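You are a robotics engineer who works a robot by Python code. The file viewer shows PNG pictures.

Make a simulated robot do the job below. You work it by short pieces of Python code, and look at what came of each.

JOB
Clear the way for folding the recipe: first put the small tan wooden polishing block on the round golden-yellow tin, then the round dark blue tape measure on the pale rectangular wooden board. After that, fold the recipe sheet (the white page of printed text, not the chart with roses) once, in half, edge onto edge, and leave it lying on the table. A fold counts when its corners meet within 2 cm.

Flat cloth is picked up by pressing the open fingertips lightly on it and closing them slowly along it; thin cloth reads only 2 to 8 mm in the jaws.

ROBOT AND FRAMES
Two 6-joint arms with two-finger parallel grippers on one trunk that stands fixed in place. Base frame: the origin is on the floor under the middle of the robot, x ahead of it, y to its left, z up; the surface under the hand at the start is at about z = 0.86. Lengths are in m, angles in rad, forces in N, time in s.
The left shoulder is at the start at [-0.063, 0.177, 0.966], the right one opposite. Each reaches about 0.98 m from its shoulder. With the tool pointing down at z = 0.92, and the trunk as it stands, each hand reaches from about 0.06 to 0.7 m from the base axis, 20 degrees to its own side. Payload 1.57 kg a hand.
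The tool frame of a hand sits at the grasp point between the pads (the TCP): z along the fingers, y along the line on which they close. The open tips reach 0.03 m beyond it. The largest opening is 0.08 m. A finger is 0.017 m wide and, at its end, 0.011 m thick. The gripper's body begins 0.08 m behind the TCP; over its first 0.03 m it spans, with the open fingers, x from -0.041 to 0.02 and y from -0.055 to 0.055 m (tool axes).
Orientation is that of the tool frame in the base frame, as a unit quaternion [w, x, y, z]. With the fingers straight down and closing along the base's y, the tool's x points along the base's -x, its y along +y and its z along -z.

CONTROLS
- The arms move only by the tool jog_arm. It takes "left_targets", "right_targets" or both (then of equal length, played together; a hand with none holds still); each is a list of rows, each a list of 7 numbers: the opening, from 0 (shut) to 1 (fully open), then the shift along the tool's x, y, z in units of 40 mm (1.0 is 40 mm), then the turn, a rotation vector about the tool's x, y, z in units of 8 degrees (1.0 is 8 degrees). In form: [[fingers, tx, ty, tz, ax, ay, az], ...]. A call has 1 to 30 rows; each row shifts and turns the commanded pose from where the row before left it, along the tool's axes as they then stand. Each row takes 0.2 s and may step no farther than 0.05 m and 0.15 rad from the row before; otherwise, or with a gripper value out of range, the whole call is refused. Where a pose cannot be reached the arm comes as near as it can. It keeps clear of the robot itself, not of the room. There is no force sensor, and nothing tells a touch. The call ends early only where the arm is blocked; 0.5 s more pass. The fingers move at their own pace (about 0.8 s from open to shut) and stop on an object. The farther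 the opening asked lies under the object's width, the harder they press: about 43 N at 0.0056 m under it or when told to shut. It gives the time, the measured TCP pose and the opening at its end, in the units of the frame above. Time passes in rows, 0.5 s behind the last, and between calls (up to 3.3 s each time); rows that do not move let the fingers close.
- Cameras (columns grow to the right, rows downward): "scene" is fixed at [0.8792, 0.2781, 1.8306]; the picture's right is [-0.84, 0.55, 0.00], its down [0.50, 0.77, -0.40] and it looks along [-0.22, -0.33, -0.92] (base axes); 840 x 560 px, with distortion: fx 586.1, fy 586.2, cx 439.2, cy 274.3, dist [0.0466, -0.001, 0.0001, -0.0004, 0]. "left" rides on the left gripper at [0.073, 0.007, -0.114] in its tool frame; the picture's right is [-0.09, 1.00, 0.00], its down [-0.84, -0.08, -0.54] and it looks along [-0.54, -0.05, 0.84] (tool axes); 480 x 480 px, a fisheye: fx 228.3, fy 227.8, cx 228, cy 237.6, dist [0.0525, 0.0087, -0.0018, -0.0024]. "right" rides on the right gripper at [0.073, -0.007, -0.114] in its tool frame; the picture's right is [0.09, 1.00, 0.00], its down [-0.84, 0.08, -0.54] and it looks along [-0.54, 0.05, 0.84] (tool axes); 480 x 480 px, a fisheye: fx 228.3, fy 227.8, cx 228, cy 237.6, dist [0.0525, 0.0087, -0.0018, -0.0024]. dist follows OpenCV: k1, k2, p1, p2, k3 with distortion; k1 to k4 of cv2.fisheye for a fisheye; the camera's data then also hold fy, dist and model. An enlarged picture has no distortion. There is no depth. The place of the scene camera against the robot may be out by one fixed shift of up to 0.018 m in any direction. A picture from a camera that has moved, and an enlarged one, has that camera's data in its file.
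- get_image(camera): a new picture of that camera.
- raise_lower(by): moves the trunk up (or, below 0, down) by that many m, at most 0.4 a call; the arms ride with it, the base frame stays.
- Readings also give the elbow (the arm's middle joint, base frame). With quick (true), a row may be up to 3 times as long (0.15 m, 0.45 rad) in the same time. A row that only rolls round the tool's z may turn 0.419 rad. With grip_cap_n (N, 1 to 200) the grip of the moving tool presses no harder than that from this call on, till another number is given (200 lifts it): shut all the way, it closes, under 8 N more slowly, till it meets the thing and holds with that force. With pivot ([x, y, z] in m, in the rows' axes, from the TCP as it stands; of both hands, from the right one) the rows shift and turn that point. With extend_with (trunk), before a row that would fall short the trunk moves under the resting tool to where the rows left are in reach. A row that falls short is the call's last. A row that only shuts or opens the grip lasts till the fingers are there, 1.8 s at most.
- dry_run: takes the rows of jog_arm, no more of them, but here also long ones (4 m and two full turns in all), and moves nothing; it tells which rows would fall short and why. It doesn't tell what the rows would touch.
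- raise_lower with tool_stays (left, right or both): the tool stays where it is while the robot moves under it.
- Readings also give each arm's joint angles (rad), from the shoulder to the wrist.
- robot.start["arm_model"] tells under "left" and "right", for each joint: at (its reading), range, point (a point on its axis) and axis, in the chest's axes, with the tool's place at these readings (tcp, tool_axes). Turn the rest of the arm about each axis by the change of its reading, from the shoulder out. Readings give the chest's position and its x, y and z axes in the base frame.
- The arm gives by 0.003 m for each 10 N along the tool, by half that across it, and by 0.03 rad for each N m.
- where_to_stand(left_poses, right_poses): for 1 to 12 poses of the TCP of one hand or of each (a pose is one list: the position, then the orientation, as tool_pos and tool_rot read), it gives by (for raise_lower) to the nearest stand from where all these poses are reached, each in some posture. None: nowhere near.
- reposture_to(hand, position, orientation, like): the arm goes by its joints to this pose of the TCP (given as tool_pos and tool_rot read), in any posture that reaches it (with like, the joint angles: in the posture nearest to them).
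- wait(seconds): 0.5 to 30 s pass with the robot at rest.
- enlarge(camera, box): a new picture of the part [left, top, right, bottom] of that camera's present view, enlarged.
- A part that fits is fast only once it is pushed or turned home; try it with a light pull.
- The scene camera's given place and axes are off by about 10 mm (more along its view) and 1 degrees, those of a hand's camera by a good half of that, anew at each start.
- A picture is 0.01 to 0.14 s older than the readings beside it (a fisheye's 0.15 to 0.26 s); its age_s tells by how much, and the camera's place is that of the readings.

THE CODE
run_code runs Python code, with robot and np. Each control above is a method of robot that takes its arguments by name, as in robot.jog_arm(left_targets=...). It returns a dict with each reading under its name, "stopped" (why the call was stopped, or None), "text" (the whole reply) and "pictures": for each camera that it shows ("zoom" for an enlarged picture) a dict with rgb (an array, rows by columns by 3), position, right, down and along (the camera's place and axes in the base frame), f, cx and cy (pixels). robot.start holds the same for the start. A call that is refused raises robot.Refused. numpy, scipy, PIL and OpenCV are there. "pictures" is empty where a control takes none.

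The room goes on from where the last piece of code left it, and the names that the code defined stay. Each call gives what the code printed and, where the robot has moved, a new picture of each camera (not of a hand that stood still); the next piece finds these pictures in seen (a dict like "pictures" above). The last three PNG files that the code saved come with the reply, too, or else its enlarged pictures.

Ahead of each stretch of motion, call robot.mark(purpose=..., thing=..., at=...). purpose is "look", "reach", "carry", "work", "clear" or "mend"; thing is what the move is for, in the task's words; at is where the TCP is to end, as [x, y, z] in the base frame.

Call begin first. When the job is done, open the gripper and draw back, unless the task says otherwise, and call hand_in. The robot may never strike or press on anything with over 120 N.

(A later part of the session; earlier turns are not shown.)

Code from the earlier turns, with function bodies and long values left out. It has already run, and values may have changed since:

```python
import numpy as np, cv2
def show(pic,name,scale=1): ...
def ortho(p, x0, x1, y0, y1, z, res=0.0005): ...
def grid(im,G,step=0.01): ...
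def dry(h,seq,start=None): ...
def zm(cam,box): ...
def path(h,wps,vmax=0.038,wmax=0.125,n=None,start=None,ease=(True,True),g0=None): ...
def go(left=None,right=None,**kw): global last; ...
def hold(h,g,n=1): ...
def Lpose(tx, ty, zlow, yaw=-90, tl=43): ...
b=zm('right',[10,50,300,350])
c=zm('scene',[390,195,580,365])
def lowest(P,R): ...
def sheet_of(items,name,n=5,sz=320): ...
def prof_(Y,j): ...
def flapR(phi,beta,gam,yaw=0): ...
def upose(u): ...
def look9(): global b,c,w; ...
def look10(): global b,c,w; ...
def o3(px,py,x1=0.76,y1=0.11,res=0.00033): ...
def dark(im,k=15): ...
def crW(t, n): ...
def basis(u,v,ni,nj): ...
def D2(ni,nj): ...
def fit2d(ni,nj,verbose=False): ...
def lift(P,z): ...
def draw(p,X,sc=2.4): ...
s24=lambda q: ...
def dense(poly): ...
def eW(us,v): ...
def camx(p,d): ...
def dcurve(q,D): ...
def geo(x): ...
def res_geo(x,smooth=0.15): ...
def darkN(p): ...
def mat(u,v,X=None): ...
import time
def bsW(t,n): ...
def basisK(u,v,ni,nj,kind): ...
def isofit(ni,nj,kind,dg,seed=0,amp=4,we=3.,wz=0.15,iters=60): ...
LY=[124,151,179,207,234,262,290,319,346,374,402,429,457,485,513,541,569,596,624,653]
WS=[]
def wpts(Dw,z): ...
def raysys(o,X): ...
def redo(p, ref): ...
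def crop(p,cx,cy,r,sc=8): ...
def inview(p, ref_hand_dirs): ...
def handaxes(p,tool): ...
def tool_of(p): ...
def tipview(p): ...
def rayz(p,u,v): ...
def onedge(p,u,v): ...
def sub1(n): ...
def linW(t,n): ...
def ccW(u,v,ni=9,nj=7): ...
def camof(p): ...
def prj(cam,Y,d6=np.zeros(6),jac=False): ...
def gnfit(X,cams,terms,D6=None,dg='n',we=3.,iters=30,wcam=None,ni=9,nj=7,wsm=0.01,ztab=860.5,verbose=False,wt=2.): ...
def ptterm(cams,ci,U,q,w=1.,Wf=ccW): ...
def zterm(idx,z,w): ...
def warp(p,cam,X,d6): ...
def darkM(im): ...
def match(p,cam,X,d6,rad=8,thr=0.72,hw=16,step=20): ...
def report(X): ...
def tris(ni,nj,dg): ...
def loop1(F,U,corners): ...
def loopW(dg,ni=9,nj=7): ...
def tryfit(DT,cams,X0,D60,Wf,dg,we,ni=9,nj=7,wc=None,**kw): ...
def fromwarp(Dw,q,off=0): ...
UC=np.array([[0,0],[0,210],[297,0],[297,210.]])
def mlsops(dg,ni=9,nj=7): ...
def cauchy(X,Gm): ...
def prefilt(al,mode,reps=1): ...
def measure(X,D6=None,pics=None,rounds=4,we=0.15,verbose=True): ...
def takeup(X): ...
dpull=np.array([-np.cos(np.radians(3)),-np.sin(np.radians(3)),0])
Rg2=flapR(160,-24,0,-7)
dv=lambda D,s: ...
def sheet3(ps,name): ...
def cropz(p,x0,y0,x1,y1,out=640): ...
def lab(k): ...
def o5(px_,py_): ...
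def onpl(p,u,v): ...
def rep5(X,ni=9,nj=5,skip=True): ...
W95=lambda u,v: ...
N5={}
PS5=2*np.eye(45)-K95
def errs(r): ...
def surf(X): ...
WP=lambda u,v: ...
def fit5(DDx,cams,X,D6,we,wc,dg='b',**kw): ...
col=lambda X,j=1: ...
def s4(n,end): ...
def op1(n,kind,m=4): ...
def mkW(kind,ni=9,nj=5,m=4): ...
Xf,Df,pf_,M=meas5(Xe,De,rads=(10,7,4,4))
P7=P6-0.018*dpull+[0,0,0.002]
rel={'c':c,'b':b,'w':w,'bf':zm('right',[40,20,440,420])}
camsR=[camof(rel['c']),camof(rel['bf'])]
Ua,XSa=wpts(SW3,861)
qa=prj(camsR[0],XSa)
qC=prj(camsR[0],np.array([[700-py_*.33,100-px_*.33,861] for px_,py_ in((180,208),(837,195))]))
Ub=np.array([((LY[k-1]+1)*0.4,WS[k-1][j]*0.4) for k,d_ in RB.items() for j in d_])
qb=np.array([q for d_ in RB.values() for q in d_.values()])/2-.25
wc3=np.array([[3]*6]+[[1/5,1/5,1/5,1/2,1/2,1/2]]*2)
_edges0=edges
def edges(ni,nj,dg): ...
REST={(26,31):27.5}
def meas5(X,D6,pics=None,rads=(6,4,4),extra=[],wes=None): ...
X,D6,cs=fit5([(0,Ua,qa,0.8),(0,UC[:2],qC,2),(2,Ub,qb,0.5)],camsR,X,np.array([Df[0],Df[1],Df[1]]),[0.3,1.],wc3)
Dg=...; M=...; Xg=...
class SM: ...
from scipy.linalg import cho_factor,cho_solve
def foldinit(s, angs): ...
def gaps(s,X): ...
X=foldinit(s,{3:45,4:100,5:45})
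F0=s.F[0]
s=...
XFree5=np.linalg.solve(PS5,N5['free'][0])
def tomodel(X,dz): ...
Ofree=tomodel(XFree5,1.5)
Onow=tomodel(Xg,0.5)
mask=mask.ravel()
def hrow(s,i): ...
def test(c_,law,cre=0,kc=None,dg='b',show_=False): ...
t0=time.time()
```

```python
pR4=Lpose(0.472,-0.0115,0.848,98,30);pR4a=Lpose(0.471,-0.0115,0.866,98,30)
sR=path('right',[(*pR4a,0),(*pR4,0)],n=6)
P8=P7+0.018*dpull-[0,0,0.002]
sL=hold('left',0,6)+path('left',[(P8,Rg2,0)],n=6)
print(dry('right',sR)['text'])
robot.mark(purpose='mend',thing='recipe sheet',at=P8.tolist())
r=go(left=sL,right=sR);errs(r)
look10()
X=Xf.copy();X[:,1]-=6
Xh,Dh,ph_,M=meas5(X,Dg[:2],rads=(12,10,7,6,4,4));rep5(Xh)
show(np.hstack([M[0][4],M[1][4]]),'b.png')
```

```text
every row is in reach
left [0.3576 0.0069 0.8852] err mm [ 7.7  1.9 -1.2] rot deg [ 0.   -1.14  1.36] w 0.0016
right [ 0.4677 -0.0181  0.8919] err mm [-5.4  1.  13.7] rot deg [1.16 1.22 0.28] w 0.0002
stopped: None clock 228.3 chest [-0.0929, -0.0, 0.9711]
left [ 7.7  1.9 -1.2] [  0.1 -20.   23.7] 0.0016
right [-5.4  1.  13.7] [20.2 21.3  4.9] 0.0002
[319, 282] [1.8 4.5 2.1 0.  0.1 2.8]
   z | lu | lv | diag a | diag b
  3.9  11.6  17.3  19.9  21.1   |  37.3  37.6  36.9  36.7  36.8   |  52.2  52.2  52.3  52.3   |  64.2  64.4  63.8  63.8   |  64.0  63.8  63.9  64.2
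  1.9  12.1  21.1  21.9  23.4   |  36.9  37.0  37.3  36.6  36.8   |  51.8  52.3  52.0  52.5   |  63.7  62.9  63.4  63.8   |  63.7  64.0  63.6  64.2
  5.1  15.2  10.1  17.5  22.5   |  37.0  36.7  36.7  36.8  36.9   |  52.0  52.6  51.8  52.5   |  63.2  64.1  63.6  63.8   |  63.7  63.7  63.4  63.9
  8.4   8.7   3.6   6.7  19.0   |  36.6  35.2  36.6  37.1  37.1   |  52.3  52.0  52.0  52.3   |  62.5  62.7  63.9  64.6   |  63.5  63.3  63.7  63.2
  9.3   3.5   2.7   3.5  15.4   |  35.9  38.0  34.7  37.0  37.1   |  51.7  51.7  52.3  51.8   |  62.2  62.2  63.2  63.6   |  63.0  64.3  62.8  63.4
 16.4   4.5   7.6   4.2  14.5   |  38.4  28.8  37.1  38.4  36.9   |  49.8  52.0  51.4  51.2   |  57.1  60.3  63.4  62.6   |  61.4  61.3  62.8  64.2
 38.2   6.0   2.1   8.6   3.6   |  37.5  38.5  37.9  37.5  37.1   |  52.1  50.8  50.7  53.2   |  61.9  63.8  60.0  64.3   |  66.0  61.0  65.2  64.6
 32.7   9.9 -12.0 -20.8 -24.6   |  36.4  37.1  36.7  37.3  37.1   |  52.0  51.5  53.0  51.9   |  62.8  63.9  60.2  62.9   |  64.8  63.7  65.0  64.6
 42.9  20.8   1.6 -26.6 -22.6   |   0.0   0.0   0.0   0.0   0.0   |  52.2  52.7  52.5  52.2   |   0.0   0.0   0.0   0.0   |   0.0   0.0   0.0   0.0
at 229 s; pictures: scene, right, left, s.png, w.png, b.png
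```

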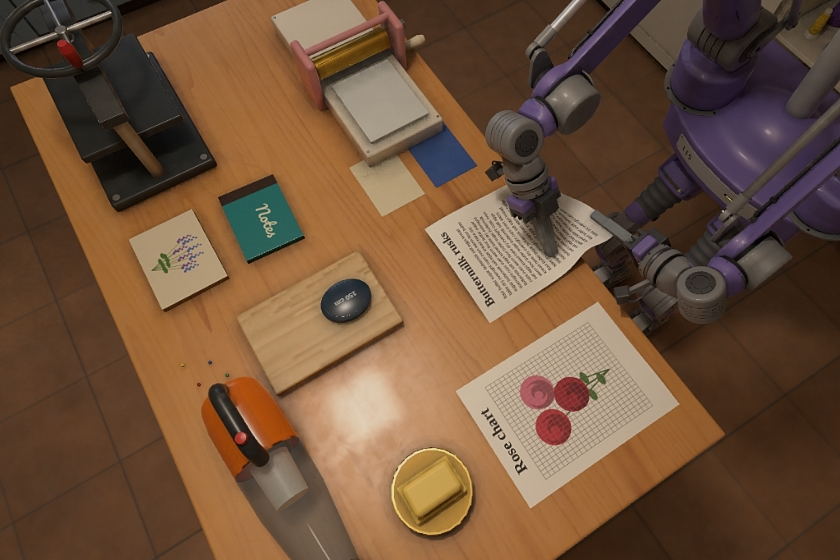

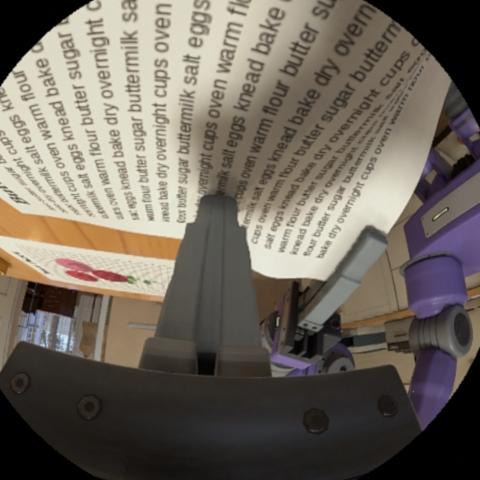

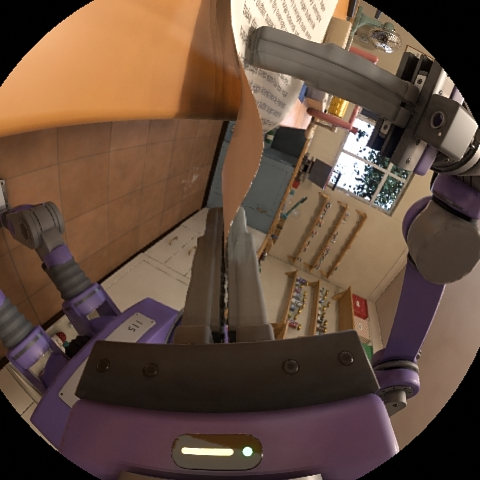

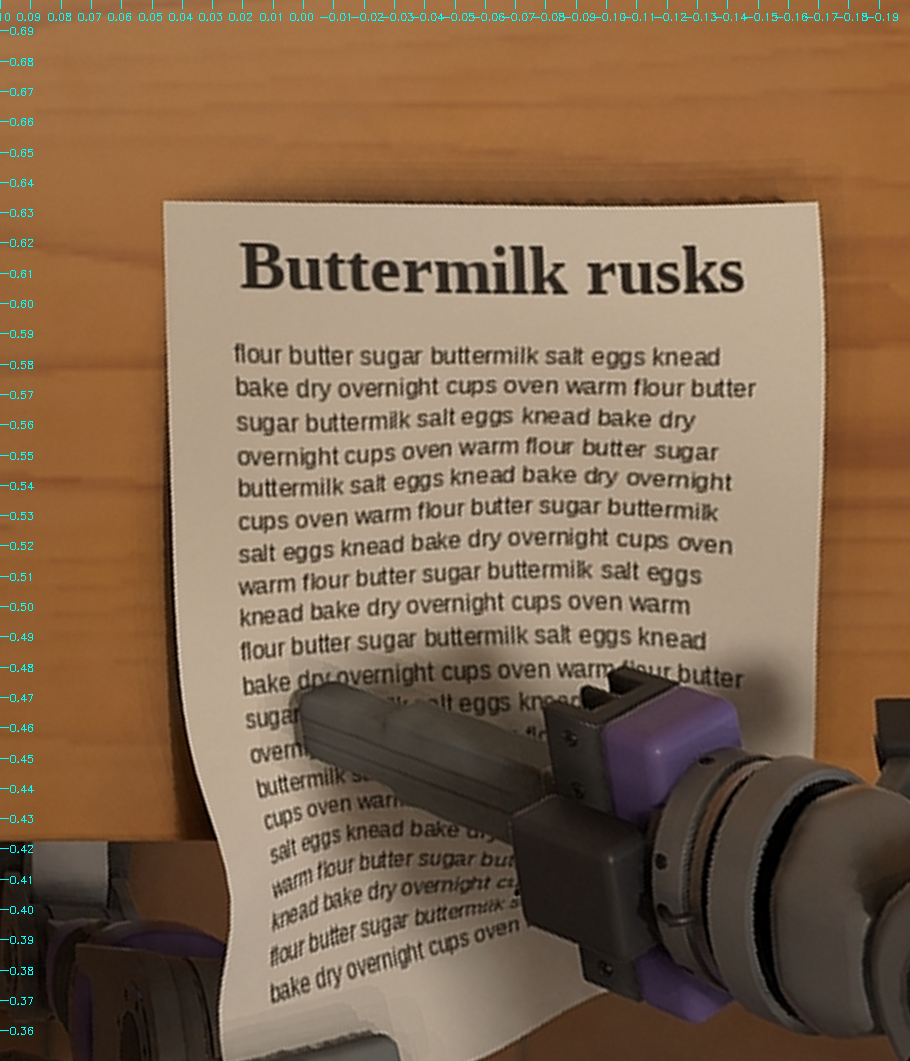

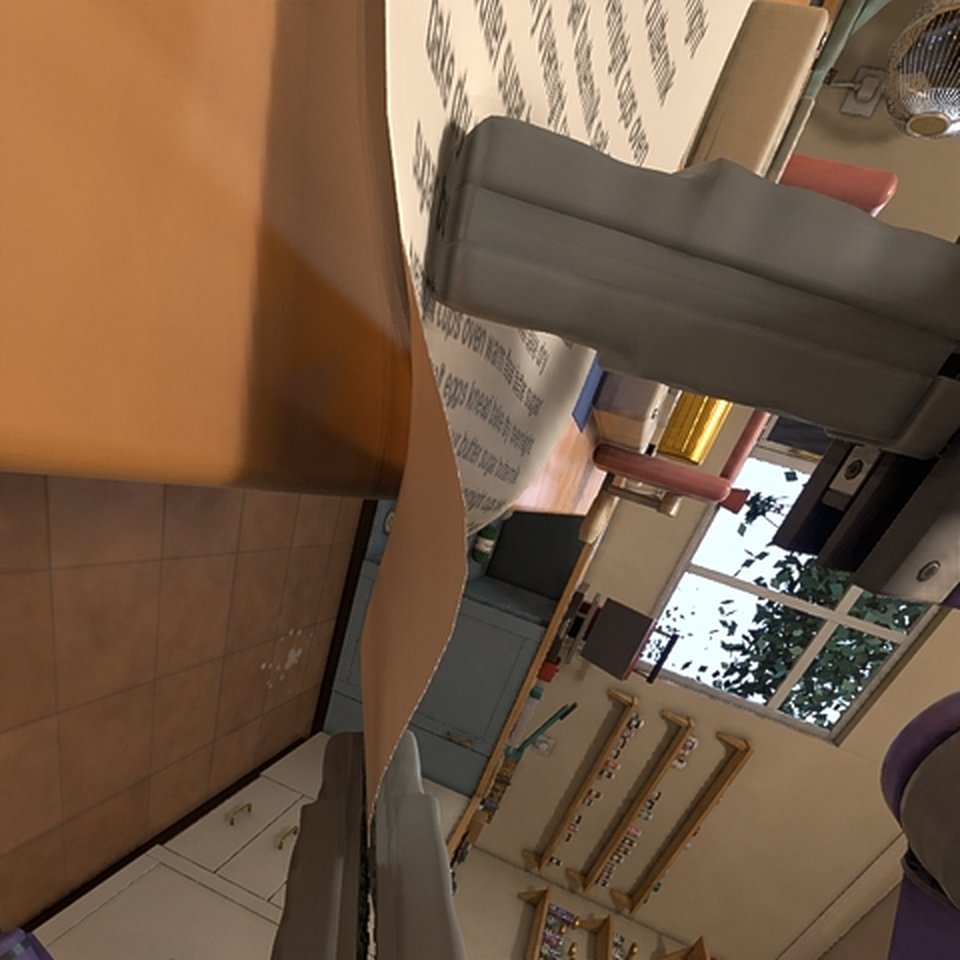

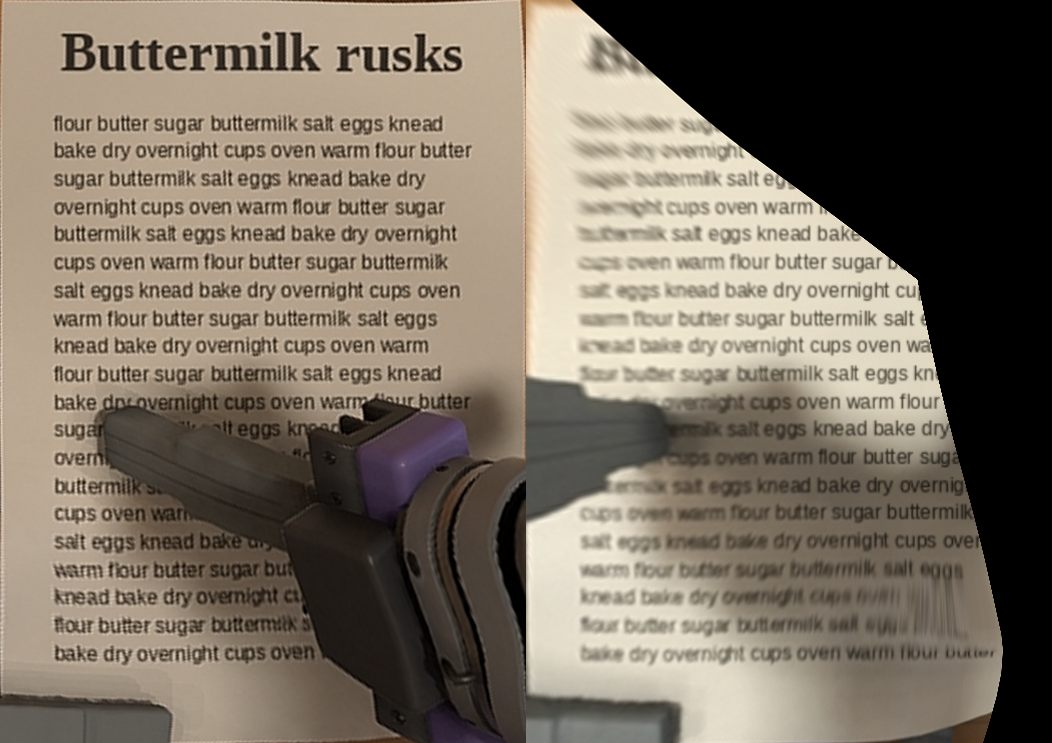

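```python
P9=P8+0.008*dpull
robot.mark(purpose='mend',thing='recipe sheet',at=P9.tolist())
r=go(left=path('left',[(P9,Rg2,0)],n=5));errs(r)
REST={}
Xi,Di,pi_,M=meas5(Xh,Dh,rads=(12,10,7,6,4,4),wes=(0.2,0.2,0.2,0.15,0.1,0.1));rep5(Xi)
show(np.hstack([M[0][4],M[1][4]]),'m.png');show(grid(*ortho(pi_[0],0.35,0.70,-0.20,0.10,0.861,0.00033)),'s.png')
```

```text
left [0.3528 0.0065 0.8853] err mm [10.9  1.9 -1.1] rot deg [ 0.09 -1.4   1.79] w 0.0016
right [ 0.4655 -0.019   0.8904] err mm [-7.6  0.1 12.2] rot deg [1.22 1.75 0.51] w 0.0002
stopped: None clock 229.8 chest [-0.0929, -0.0, 0.9711]
left [10.9  1.9 -1.1] [  1.7 -24.4  31.3] 0.0016
right [-7.6  0.1 12.2] [21.3 30.6  8.8] 0.0002
[256, 177] [7.1 9.9 2.5 0.  0.3 2.4]
   z | lu | lv | diag a | diag b
  1.9   2.6   6.5   8.1   9.9   |  37.9  37.0  37.3  36.5  37.6   |  52.1  52.5  52.0  52.5   |  64.1  63.9  63.1  63.2   |  64.0  64.0  64.5  64.8
  1.7   8.6  16.3  14.1  12.7   |  36.8  36.9  38.3  36.1  36.7   |  52.1  51.8  52.3  51.9   |  63.6  63.1  62.1  64.3   |  63.9  63.7  63.7  64.2
  8.0  15.6   4.9  14.8  14.3   |  37.1  36.8  36.4  38.2  37.8   |  52.0  53.5  50.7  54.0   |  62.2  64.6  62.7  67.1   |  63.9  64.7  63.4  64.1
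 14.4  10.3   1.9   4.1   8.4   |  36.7  35.5  36.7  37.6  36.6   |  51.5  53.1  51.5  53.2   |  62.1  63.7  63.9  65.6   |  63.3  63.6  63.6  63.8
 14.7   3.1   2.0   2.6   8.5   |  36.3  37.1  34.9  37.0  36.1   |  51.5  52.2  52.1  52.9   |  61.8  63.2  61.9  63.1   |  63.0  63.2  62.6  65.4
 19.6   2.8   2.3  13.8  17.9   |  35.8  36.4  37.8  38.4  37.5   |  49.9  51.6  50.8  52.8   |  61.4  64.0  65.9  65.5   |  62.0  62.3  62.1  63.1
 24.9   4.7   2.6  14.1   9.9   |  32.6  31.3  35.9  36.6  37.2   |  50.3  50.6  52.0  51.8   |  56.2  60.2  63.3  41.3   |  58.0  61.3  64.4  65.1
 28.7   6.4   2.6  13.8 -17.0   |  38.5  37.6  36.6  36.8  37.1   |  44.8  50.8  53.1  52.3   |  51.2  53.5  23.2  60.2   |  62.4  64.7  64.6  64.5
 24.0  31.6  38.4  -5.0 -42.7   |   0.0   0.0   0.0   0.0   0.0   |  52.5  52.7  52.7  52.5   |   0.0   0.0   0.0   0.0   |   0.0   0.0   0.0   0.0
at 231 s; pictures: scene, left, m.png, s.png
```

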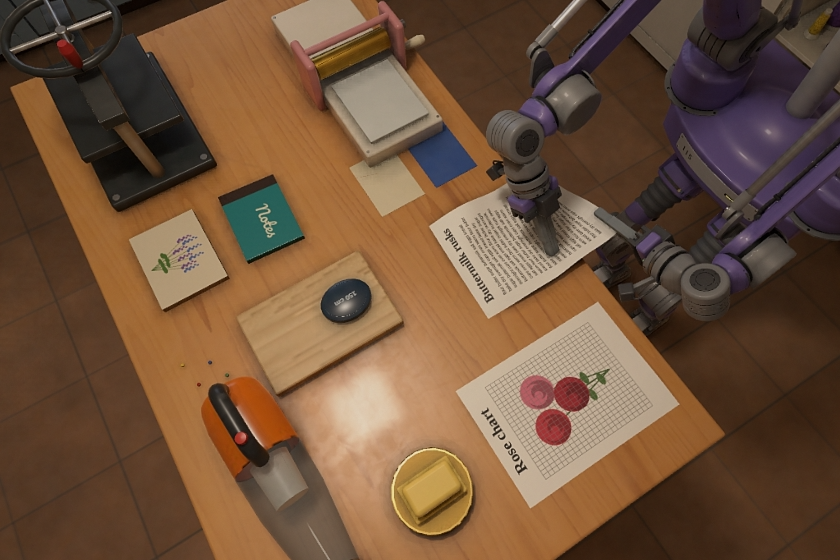

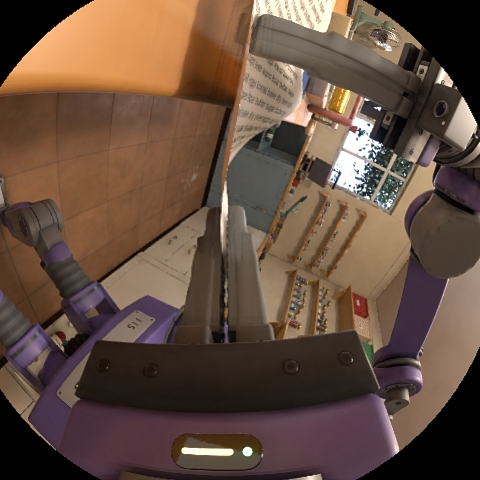

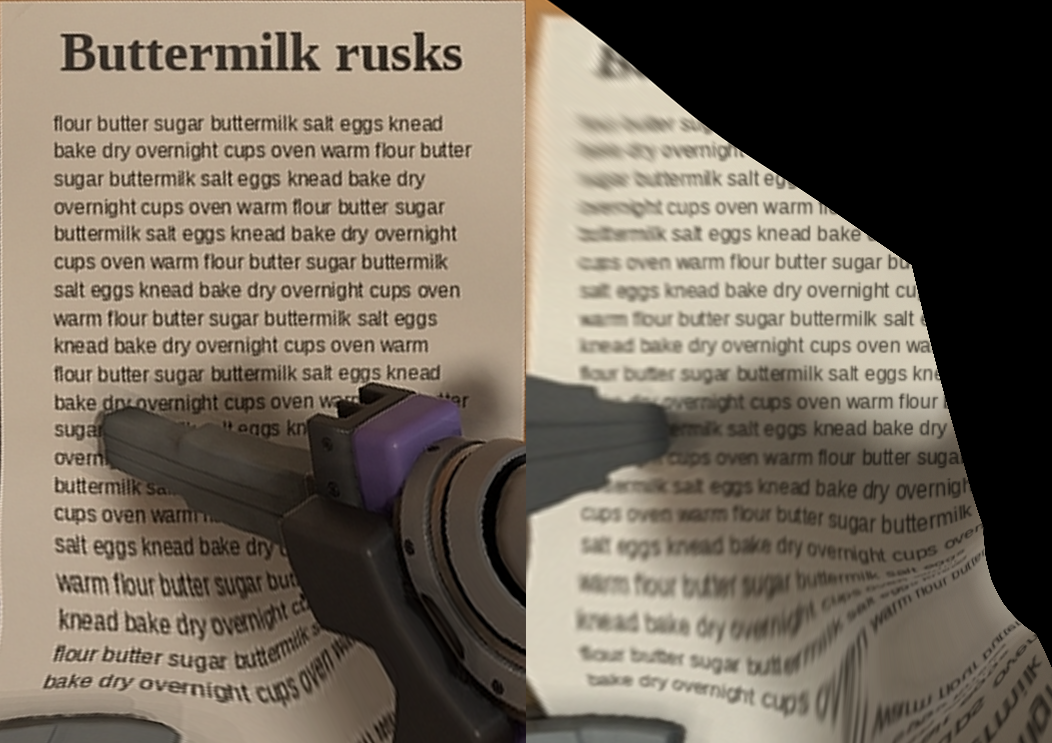

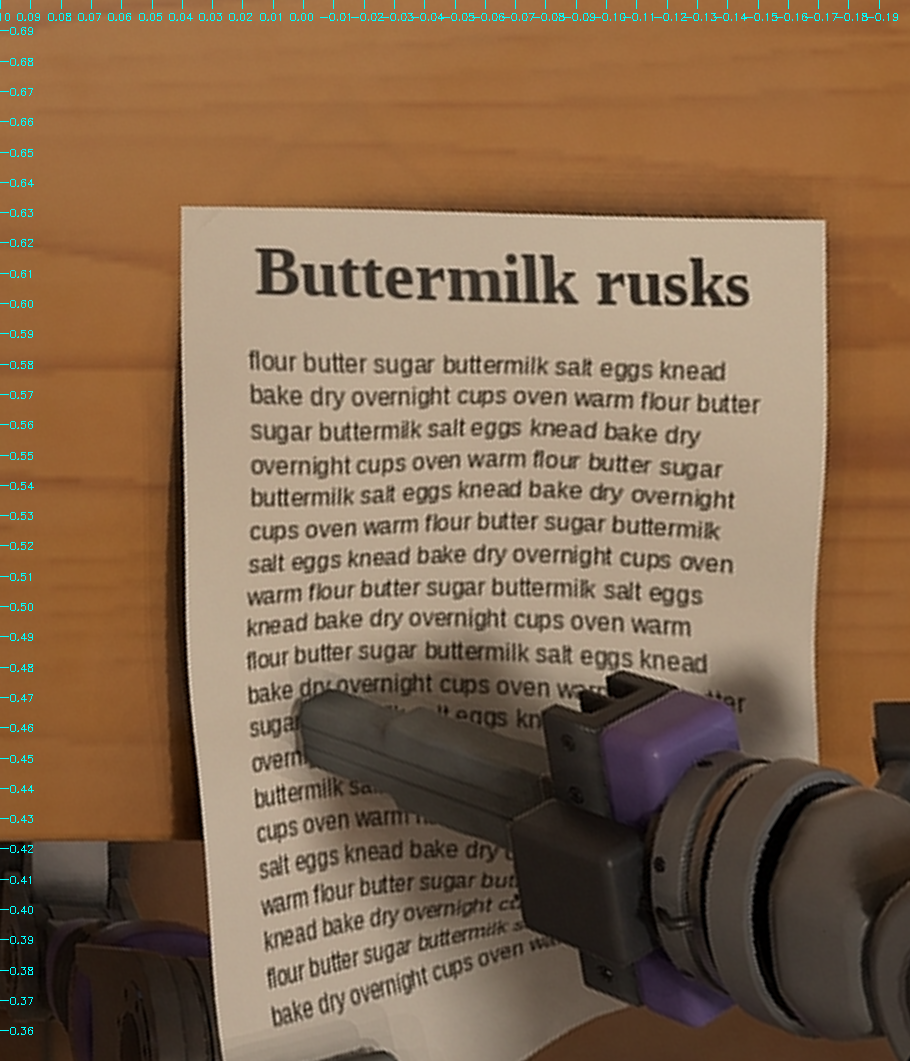

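```python
now={'c':pi_[0],'bf':pi_[1],'c2':zm('scene',[480,170,660,300]),'b':zm('right',[90,70,400,380]),'w':zm('left',[120,30,380,290])}
show(grid(*ortho(now['c'],0.31,0.52,-0.20,0.10,0.861,0.00033)),'s.png');show(now['b'],'b.png',2);show(now['w'],'w.png',2)
```

```text
at 231 s; pictures: s.png, b.png, w.png
```

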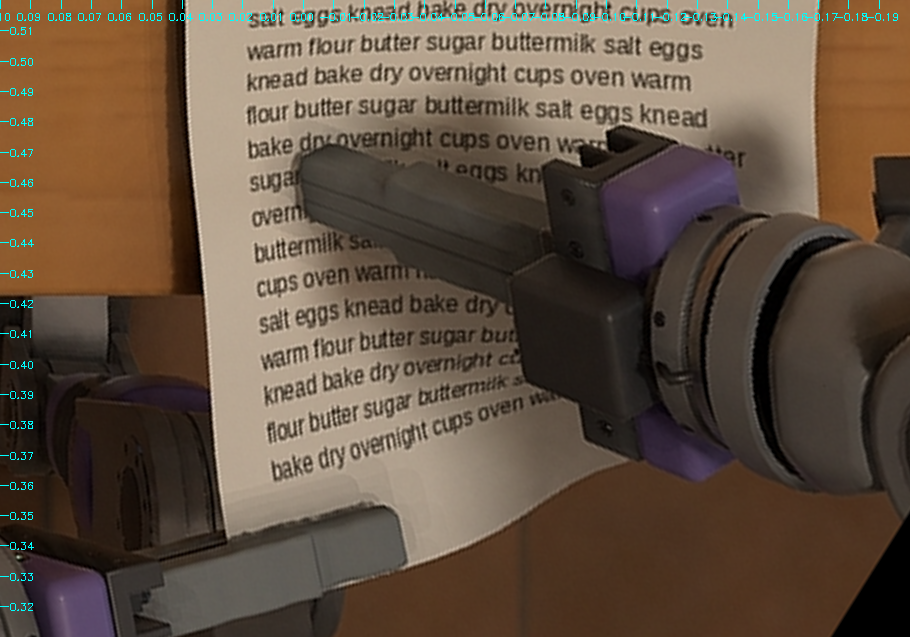

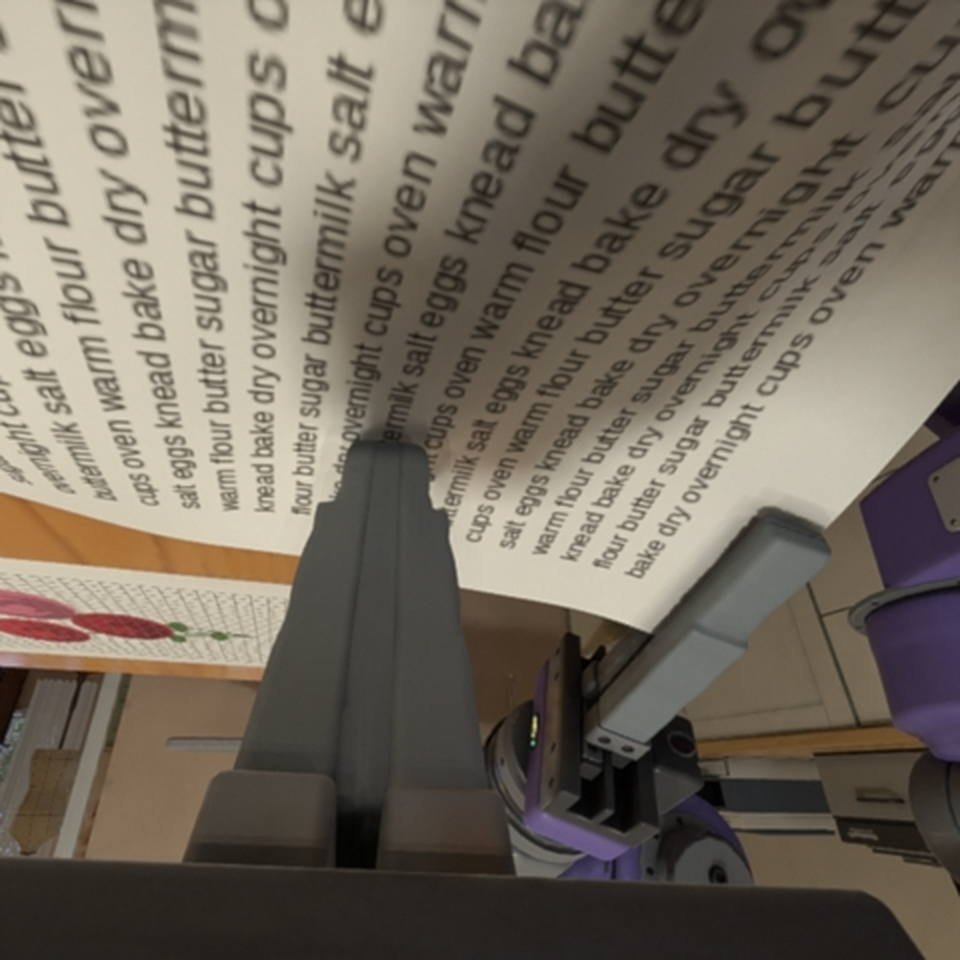

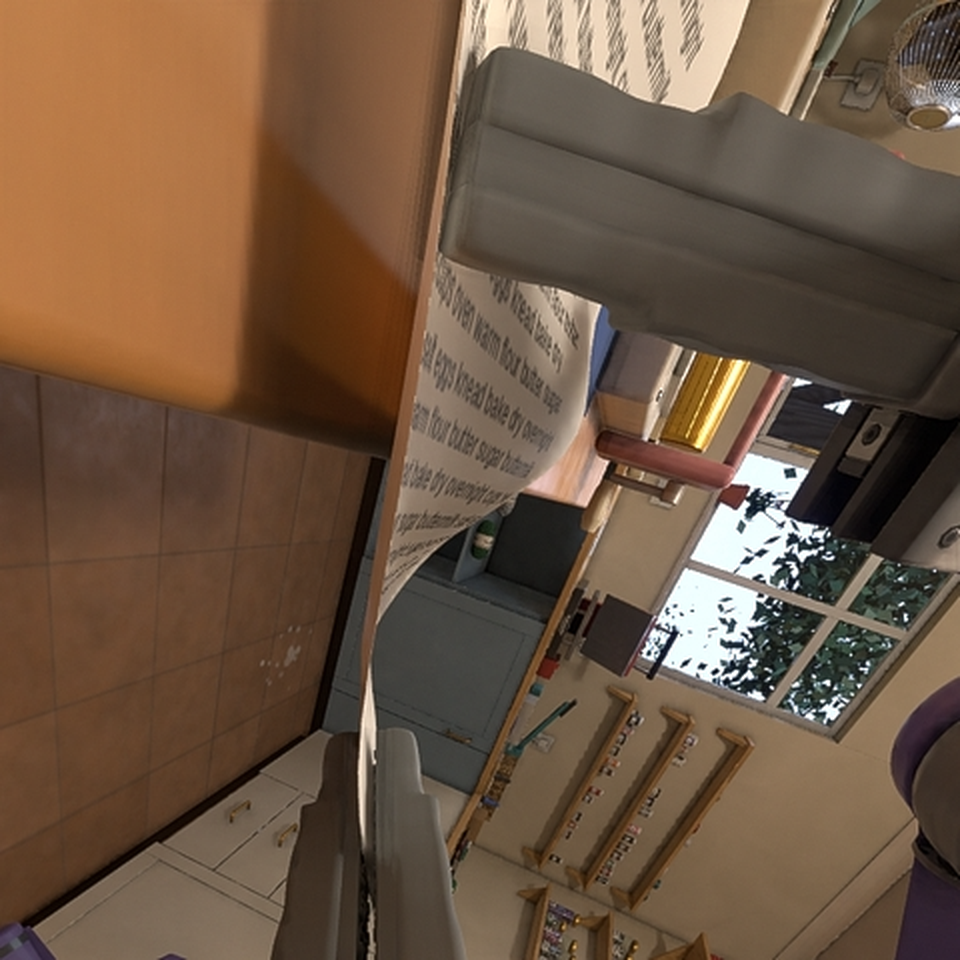

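```python
r=robot.get_image(camera='scene');print([k for k in r.keys()])
if 'left_tool_pos' in r: errs(r)
print(now['w']['position'],now['b']['position'])
RB={5:{0:(105,499)},6:{0:(148,504),1:(137,458),2:(127,400),3:(108,300)},7:{0:(191,507),1:(180,468),2:(170,420),3:(152,330)},8:{0:(231,510),1:(221,460),2:(215,410),3:(210,330)},9:{0:(266,512),1:(264,455),2:(264,405),3:(262,365)},10:{0:(301,514),1:(304,475),2:(310,418),3:(320,340)},11:{2:(350,440),3:(375,335),4:(398,262)},12:{2:(417,372),3:(430,335),4:(462,250)},13:{1:(437,445),2:(458,390),3:(487,335)},14:{1:(485,455),2:(503,420),3:(533,370)},15:{0:(472,541),1:(487,503),2:(512,458),3:(545,405)},16:{0:(505,548),1:(522,515),2:(547,475),3:(583,420)},17:{0:(538,554),1:(562,510),2:(585,470),3:(623,420)},18:{0:(567,561),1:(593,510),2:(617,470),3:(640,440)},19:{0:(598,568),1:(617,538),2:(650,490),3:(692,435)},20:{0:(632,576),1:(662,537),2:(683,510),3:(765,395),4:(815,315)}}
Ub=np.array([((LY[k-1]+1)*0.4,WS[k-1][j]*0.4) for k,d_ in RB.items() for j in d_]);qb=np.array([q for d_ in RB.values() for q in d_.values()])/2-.25
SW4={8:{0:(247,52),2:(360,43),4:(491,41)},9:{0:(247,82),2:(371,73),4:(514,74)},10:{0:(247,116),2:(358,105),4:(535,109)},11:{0:(248,148),2:(336,140),4:(496,141)},12:{0:(250,183)},13:{0:(252,218)},14:{0:(254,253),1:(349,242)},15:{0:(257,289),2:(355,274)},16:{0:(259,324),2:(347,307),3:(410,304)},17:{0:(261,361),2:(363,341),3:(422,337)},18:{0:(264,397),2:(371,372),3:(405,366)},19:{0:(266,434),2:(364,405),3:(418,392)},20:{0:(271,471),2:(350,446),3:(434,421),4:(481,408)}}
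Ua,XSa=wpts(SW4,861);XSa[:,0]-=180
camsN=[camof(now['c']),camof(now['bf']),camof(now['b'])];qa=prj(camsN[0],XSa)
X,D6,cs=fit5([(0,Ua,qa,0.8),(2,Ub,qb,0.5)]+[(0,M[0][0][M[0][0][:,0]<150],M[0][1][M[0][0][:,0]<150],1)],camsN,Xh.copy(),np.array([Dh[0],Dh[1],Dh[1]]),[0.1,0.3],wc3);print(cs.round(1))
Xi,Di,_,M=meas5(X,D6,[now['c'],now['bf'],now['b']],rads=(7,7,6,5,4,4),extra=[(0,Ua,qa,0.3),(2,Ub,qb,0.2)]);rep5(Xi);print(Di[1].round(1))
show(np.hstack([M[0][4],M[1][4]]),'m.png')
```

```text
['stopped', 'text', 'taken', 'pictures']
[0.4205 0.1188 0.912 ] [ 0.4919 -0.1376  0.9501]
[ 5.7 30.7  1.  11.9  0.   0.1  0.6]
[317, 293, 208] [16.5 10.9  5.1  2.9 17.9  2.1  0.   0.1  3. ]
   z | lu | lv | diag a | diag b
  3.2   3.8   7.6   8.6   9.8   |  37.7  37.1  37.2  36.5  37.6   |  52.2  52.4  52.2  52.4   |  64.2  64.1  63.2  63.2   |  63.8  63.9  64.5  64.7
  2.6   9.4  16.8  14.8  13.6   |  36.8  36.9  38.2  36.2  36.7   |  52.1  51.9  52.1  52.0   |  63.6  63.2  62.2  64.4   |  63.9  63.6  63.7  64.1
  8.8  16.2   5.4  15.0  14.4   |  37.2  36.9  36.4  38.1  37.5   |  52.0  53.5  50.8  53.8   |  62.3  64.7  62.7  66.8   |  64.0  64.7  63.3  64.0
 15.0  10.8   2.3   4.5   9.3   |  36.8  35.4  36.8  37.5  35.8   |  51.6  53.1  51.4  53.2   |  62.2  63.8  63.8  64.8   |  63.2  63.5  63.5  63.9
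 15.2   3.6   2.3   2.9   9.2   |  36.2  37.2  34.9  36.8  37.2   |  51.5  52.2  52.1  52.6   |  61.9  63.2  61.9  63.4   |  63.3  63.1  62.5  65.3
 20.4   3.0   2.4  13.8  20.6   |  37.2  36.8  37.9  38.4  38.4   |  50.3  51.6  50.8  52.7   |  62.1  63.9  64.2  64.8   |  62.7  62.4  62.8  64.5
 24.4   5.0   0.5   7.4   1.5   |  37.3  37.4  37.9  37.3  37.0   |  50.3  50.4  50.8  52.9   |  61.7  63.0  60.4  65.2   |  63.6  61.2  65.2  63.8
 28.9   9.6 -11.9 -19.7 -24.9   |  36.4  37.5  36.8  36.7  37.2   |  50.3  51.4  53.1  52.6   |  62.3  63.7  61.5  63.3   |  64.1  64.0  64.9  64.1
 42.3  20.7   1.6 -22.3 -14.2   |   0.0   0.0   0.0   0.0   0.0   |  52.3  52.5  52.6  52.8   |   0.0   0.0   0.0   0.0   |   0.0   0.0   0.0   0.0
[ 1.3 -1.2  1.5  0.2 -2.1  0.7]
at 231 s; pictures: m.png
```

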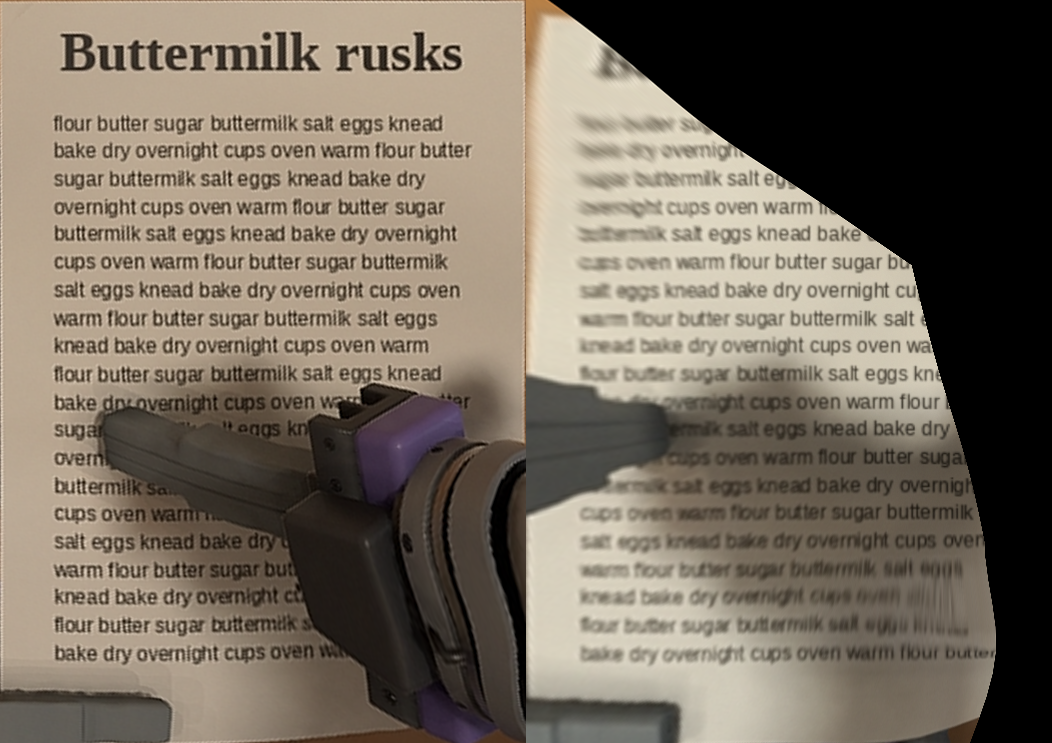

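```python
P10=P9-0.010*dpull
Rg3=flapR(160,-18,0,-10)
sL=path('left',[(P10,Rg2,0)],n=3)+[(P10,Rg2,0)]*1
sL+=path('left',[(P10+[0.002,0,-0.006],Rg3,0.55)],n=5,start=(P10,Rg2),g0=0.25)
pa_=Lpose(0.468,-0.012,0.872,98,30);pb2=Lpose(0.50,-0.06,0.905,94,35);pc2=Lpose(0.548,-0.160,0.895,89,43)
sR=hold('right',0,2)+path('right',[(*pa_,0),(*pb2,0),(*pc2,0)],n=10)
print(dry('right',sR)['text'],dry('left',sL)['text'],lowest(sL[-1][0],Rg3))
robot.mark(purpose='mend',thing='recipe sheet',at=pc2[0].tolist())
r=go(left=sL,right=sR);errs(r)
def look11():
    global c,b,w
    c=zm('scene',[400,140,650,380]);b=zm('right',[40,20,440,420]);w=zm('left',[120,10,400,290])
    show(grid(*ortho(c,0.32,0.67,-0.21,0.09,0.861,0.00033)),'s.png');show(b,'b.png',2);show(w,'w.png',2)
look11()
```

```text
every row is in reach every row is in reach 0.8476771930062575
left [0.355  0.0063 0.8809] err mm [1.1 1.2 0.5] rot deg [-0.04 -0.35 -0.16] w 0.0438
right [ 0.5487 -0.1734  0.9232] err mm [0.9 0.8 0.5] rot deg [-0.03  0.36  0.1 ] w 0.0002
stopped: None clock 233.6 chest [-0.0921, -0.0007, 0.9697]
left [1.1 1.2 0.5] [-0.7 -6.  -2.9] 0.0438
right [0.9 0.8 0.5] [-0.5  6.2  1.7] 0.0002
at 234 s; pictures: scene, right, left, s.png, b.png, w.png
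```

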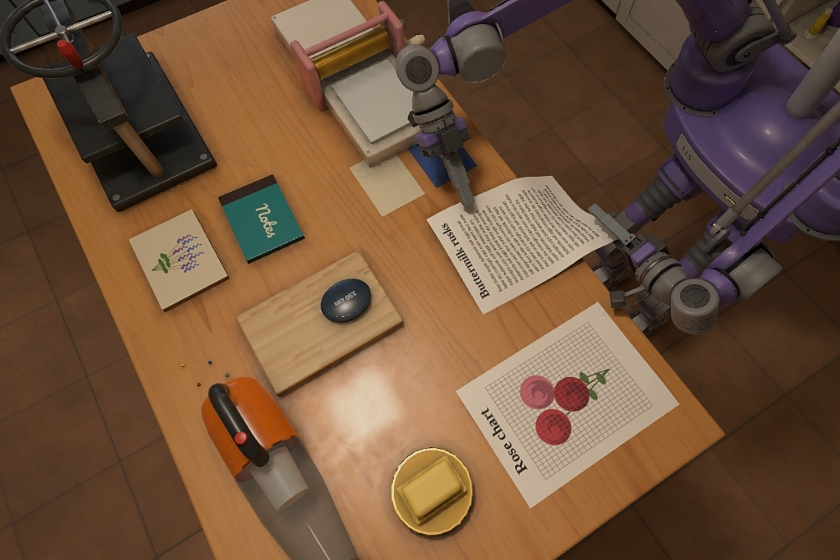

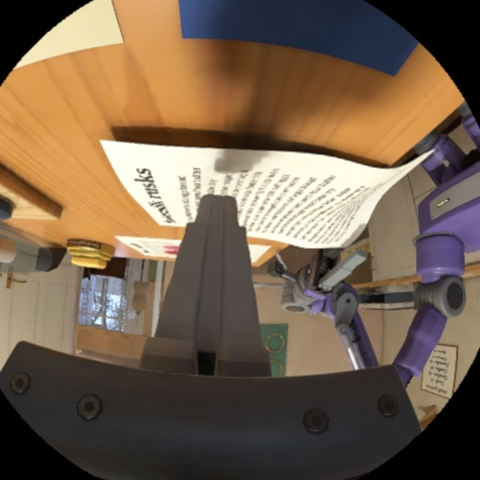

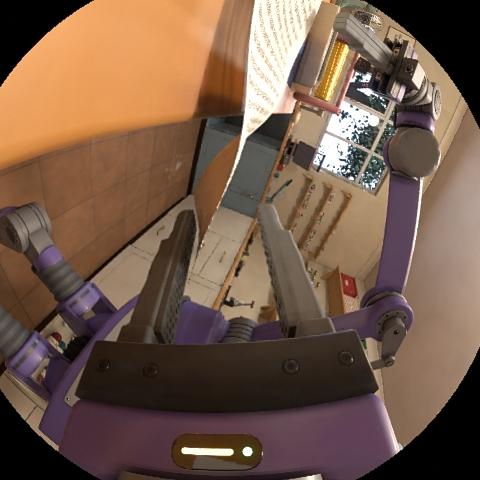

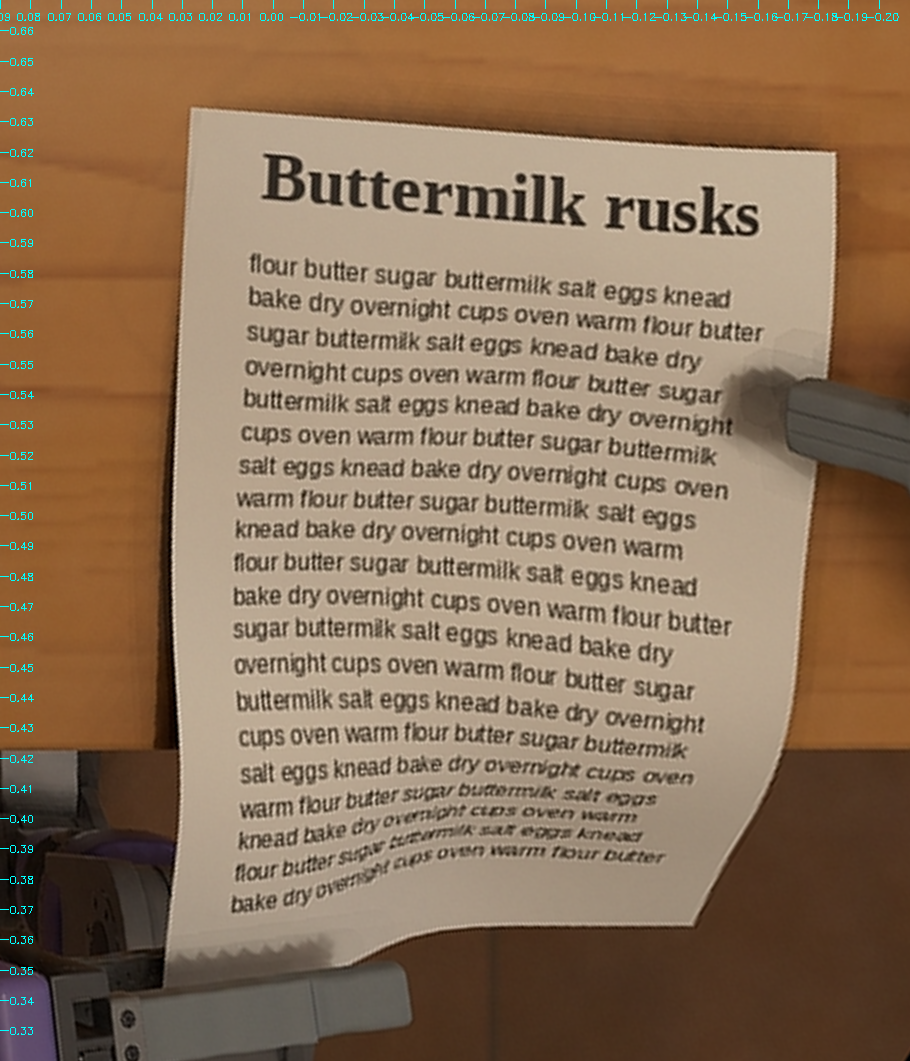

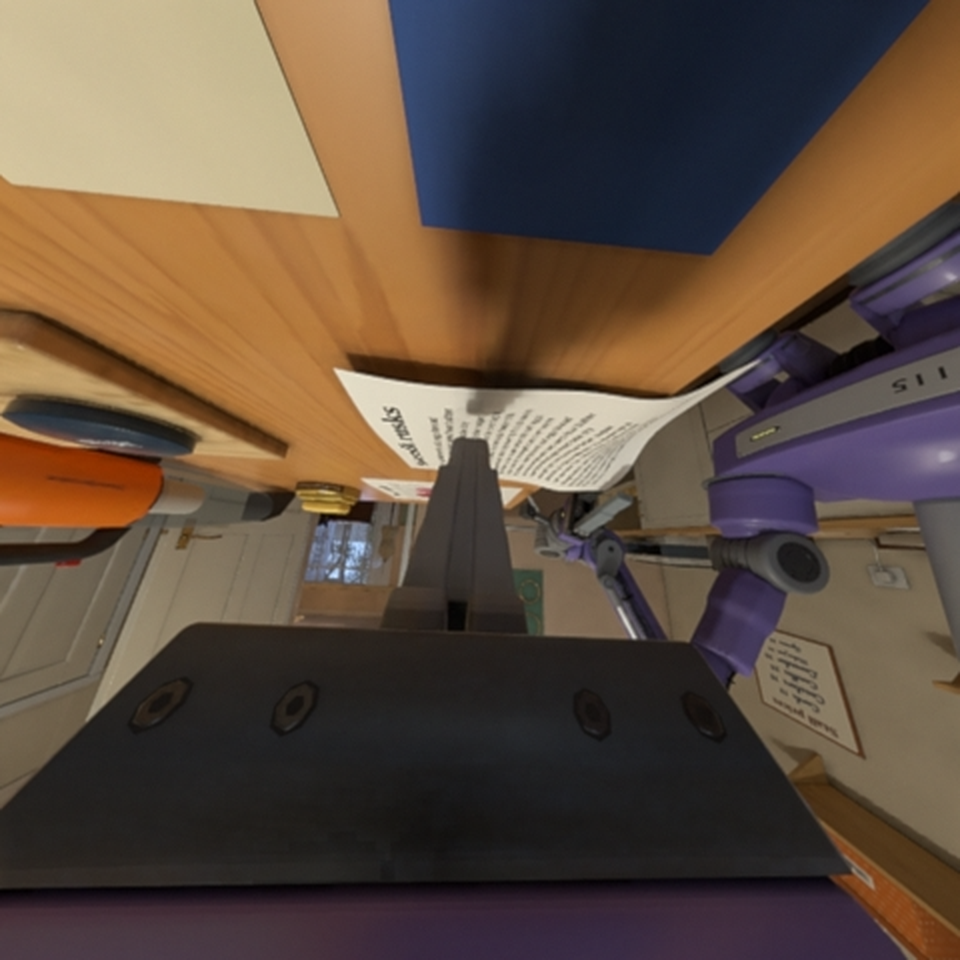

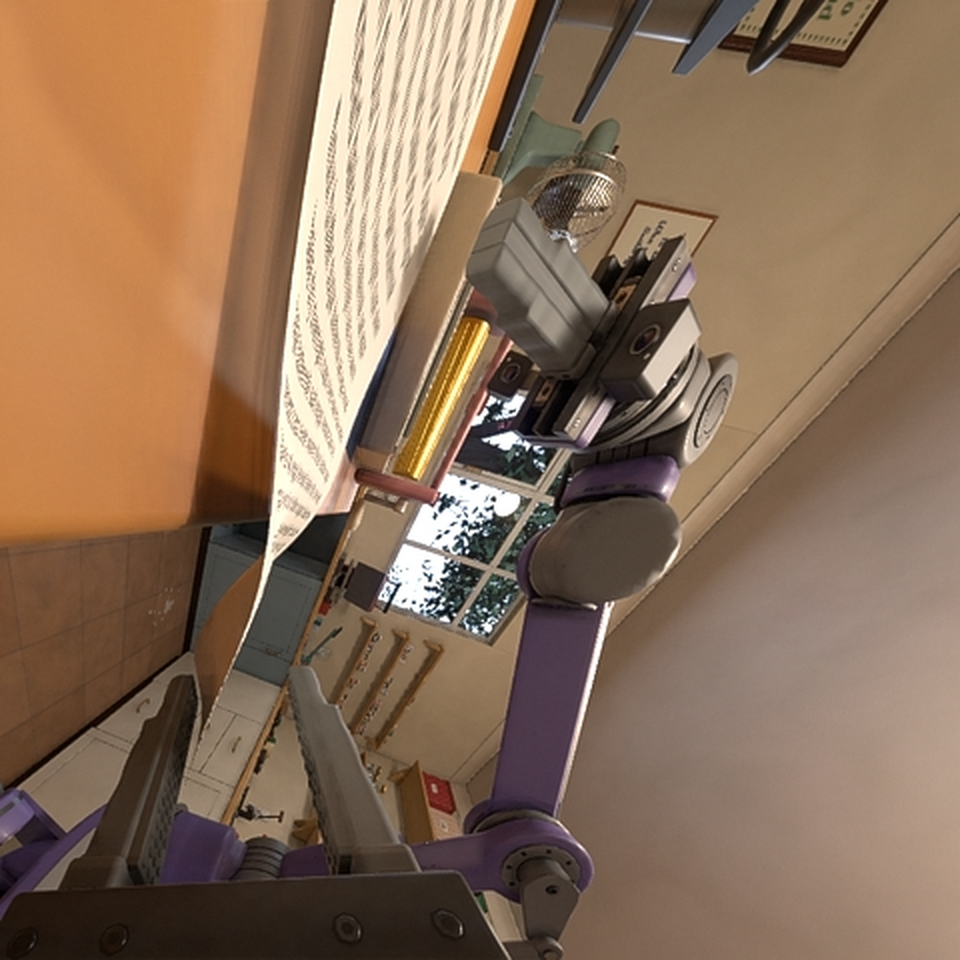

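```python
free1={'c':c,'b':zm('right',[90,110,450,300]),'b1':zm('right',[230,140,380,260]),'b2':zm('right',[95,125,225,255]),'w':zm('left',[190,0,330,250])}
show(free1['b'],'b.png',2.4);show(free1['b1'],'b1.png',2);show(free1['b2'],'b2.png',2)
```

```text
at 234 s; pictures: b.png, b1.png, b2.png
```

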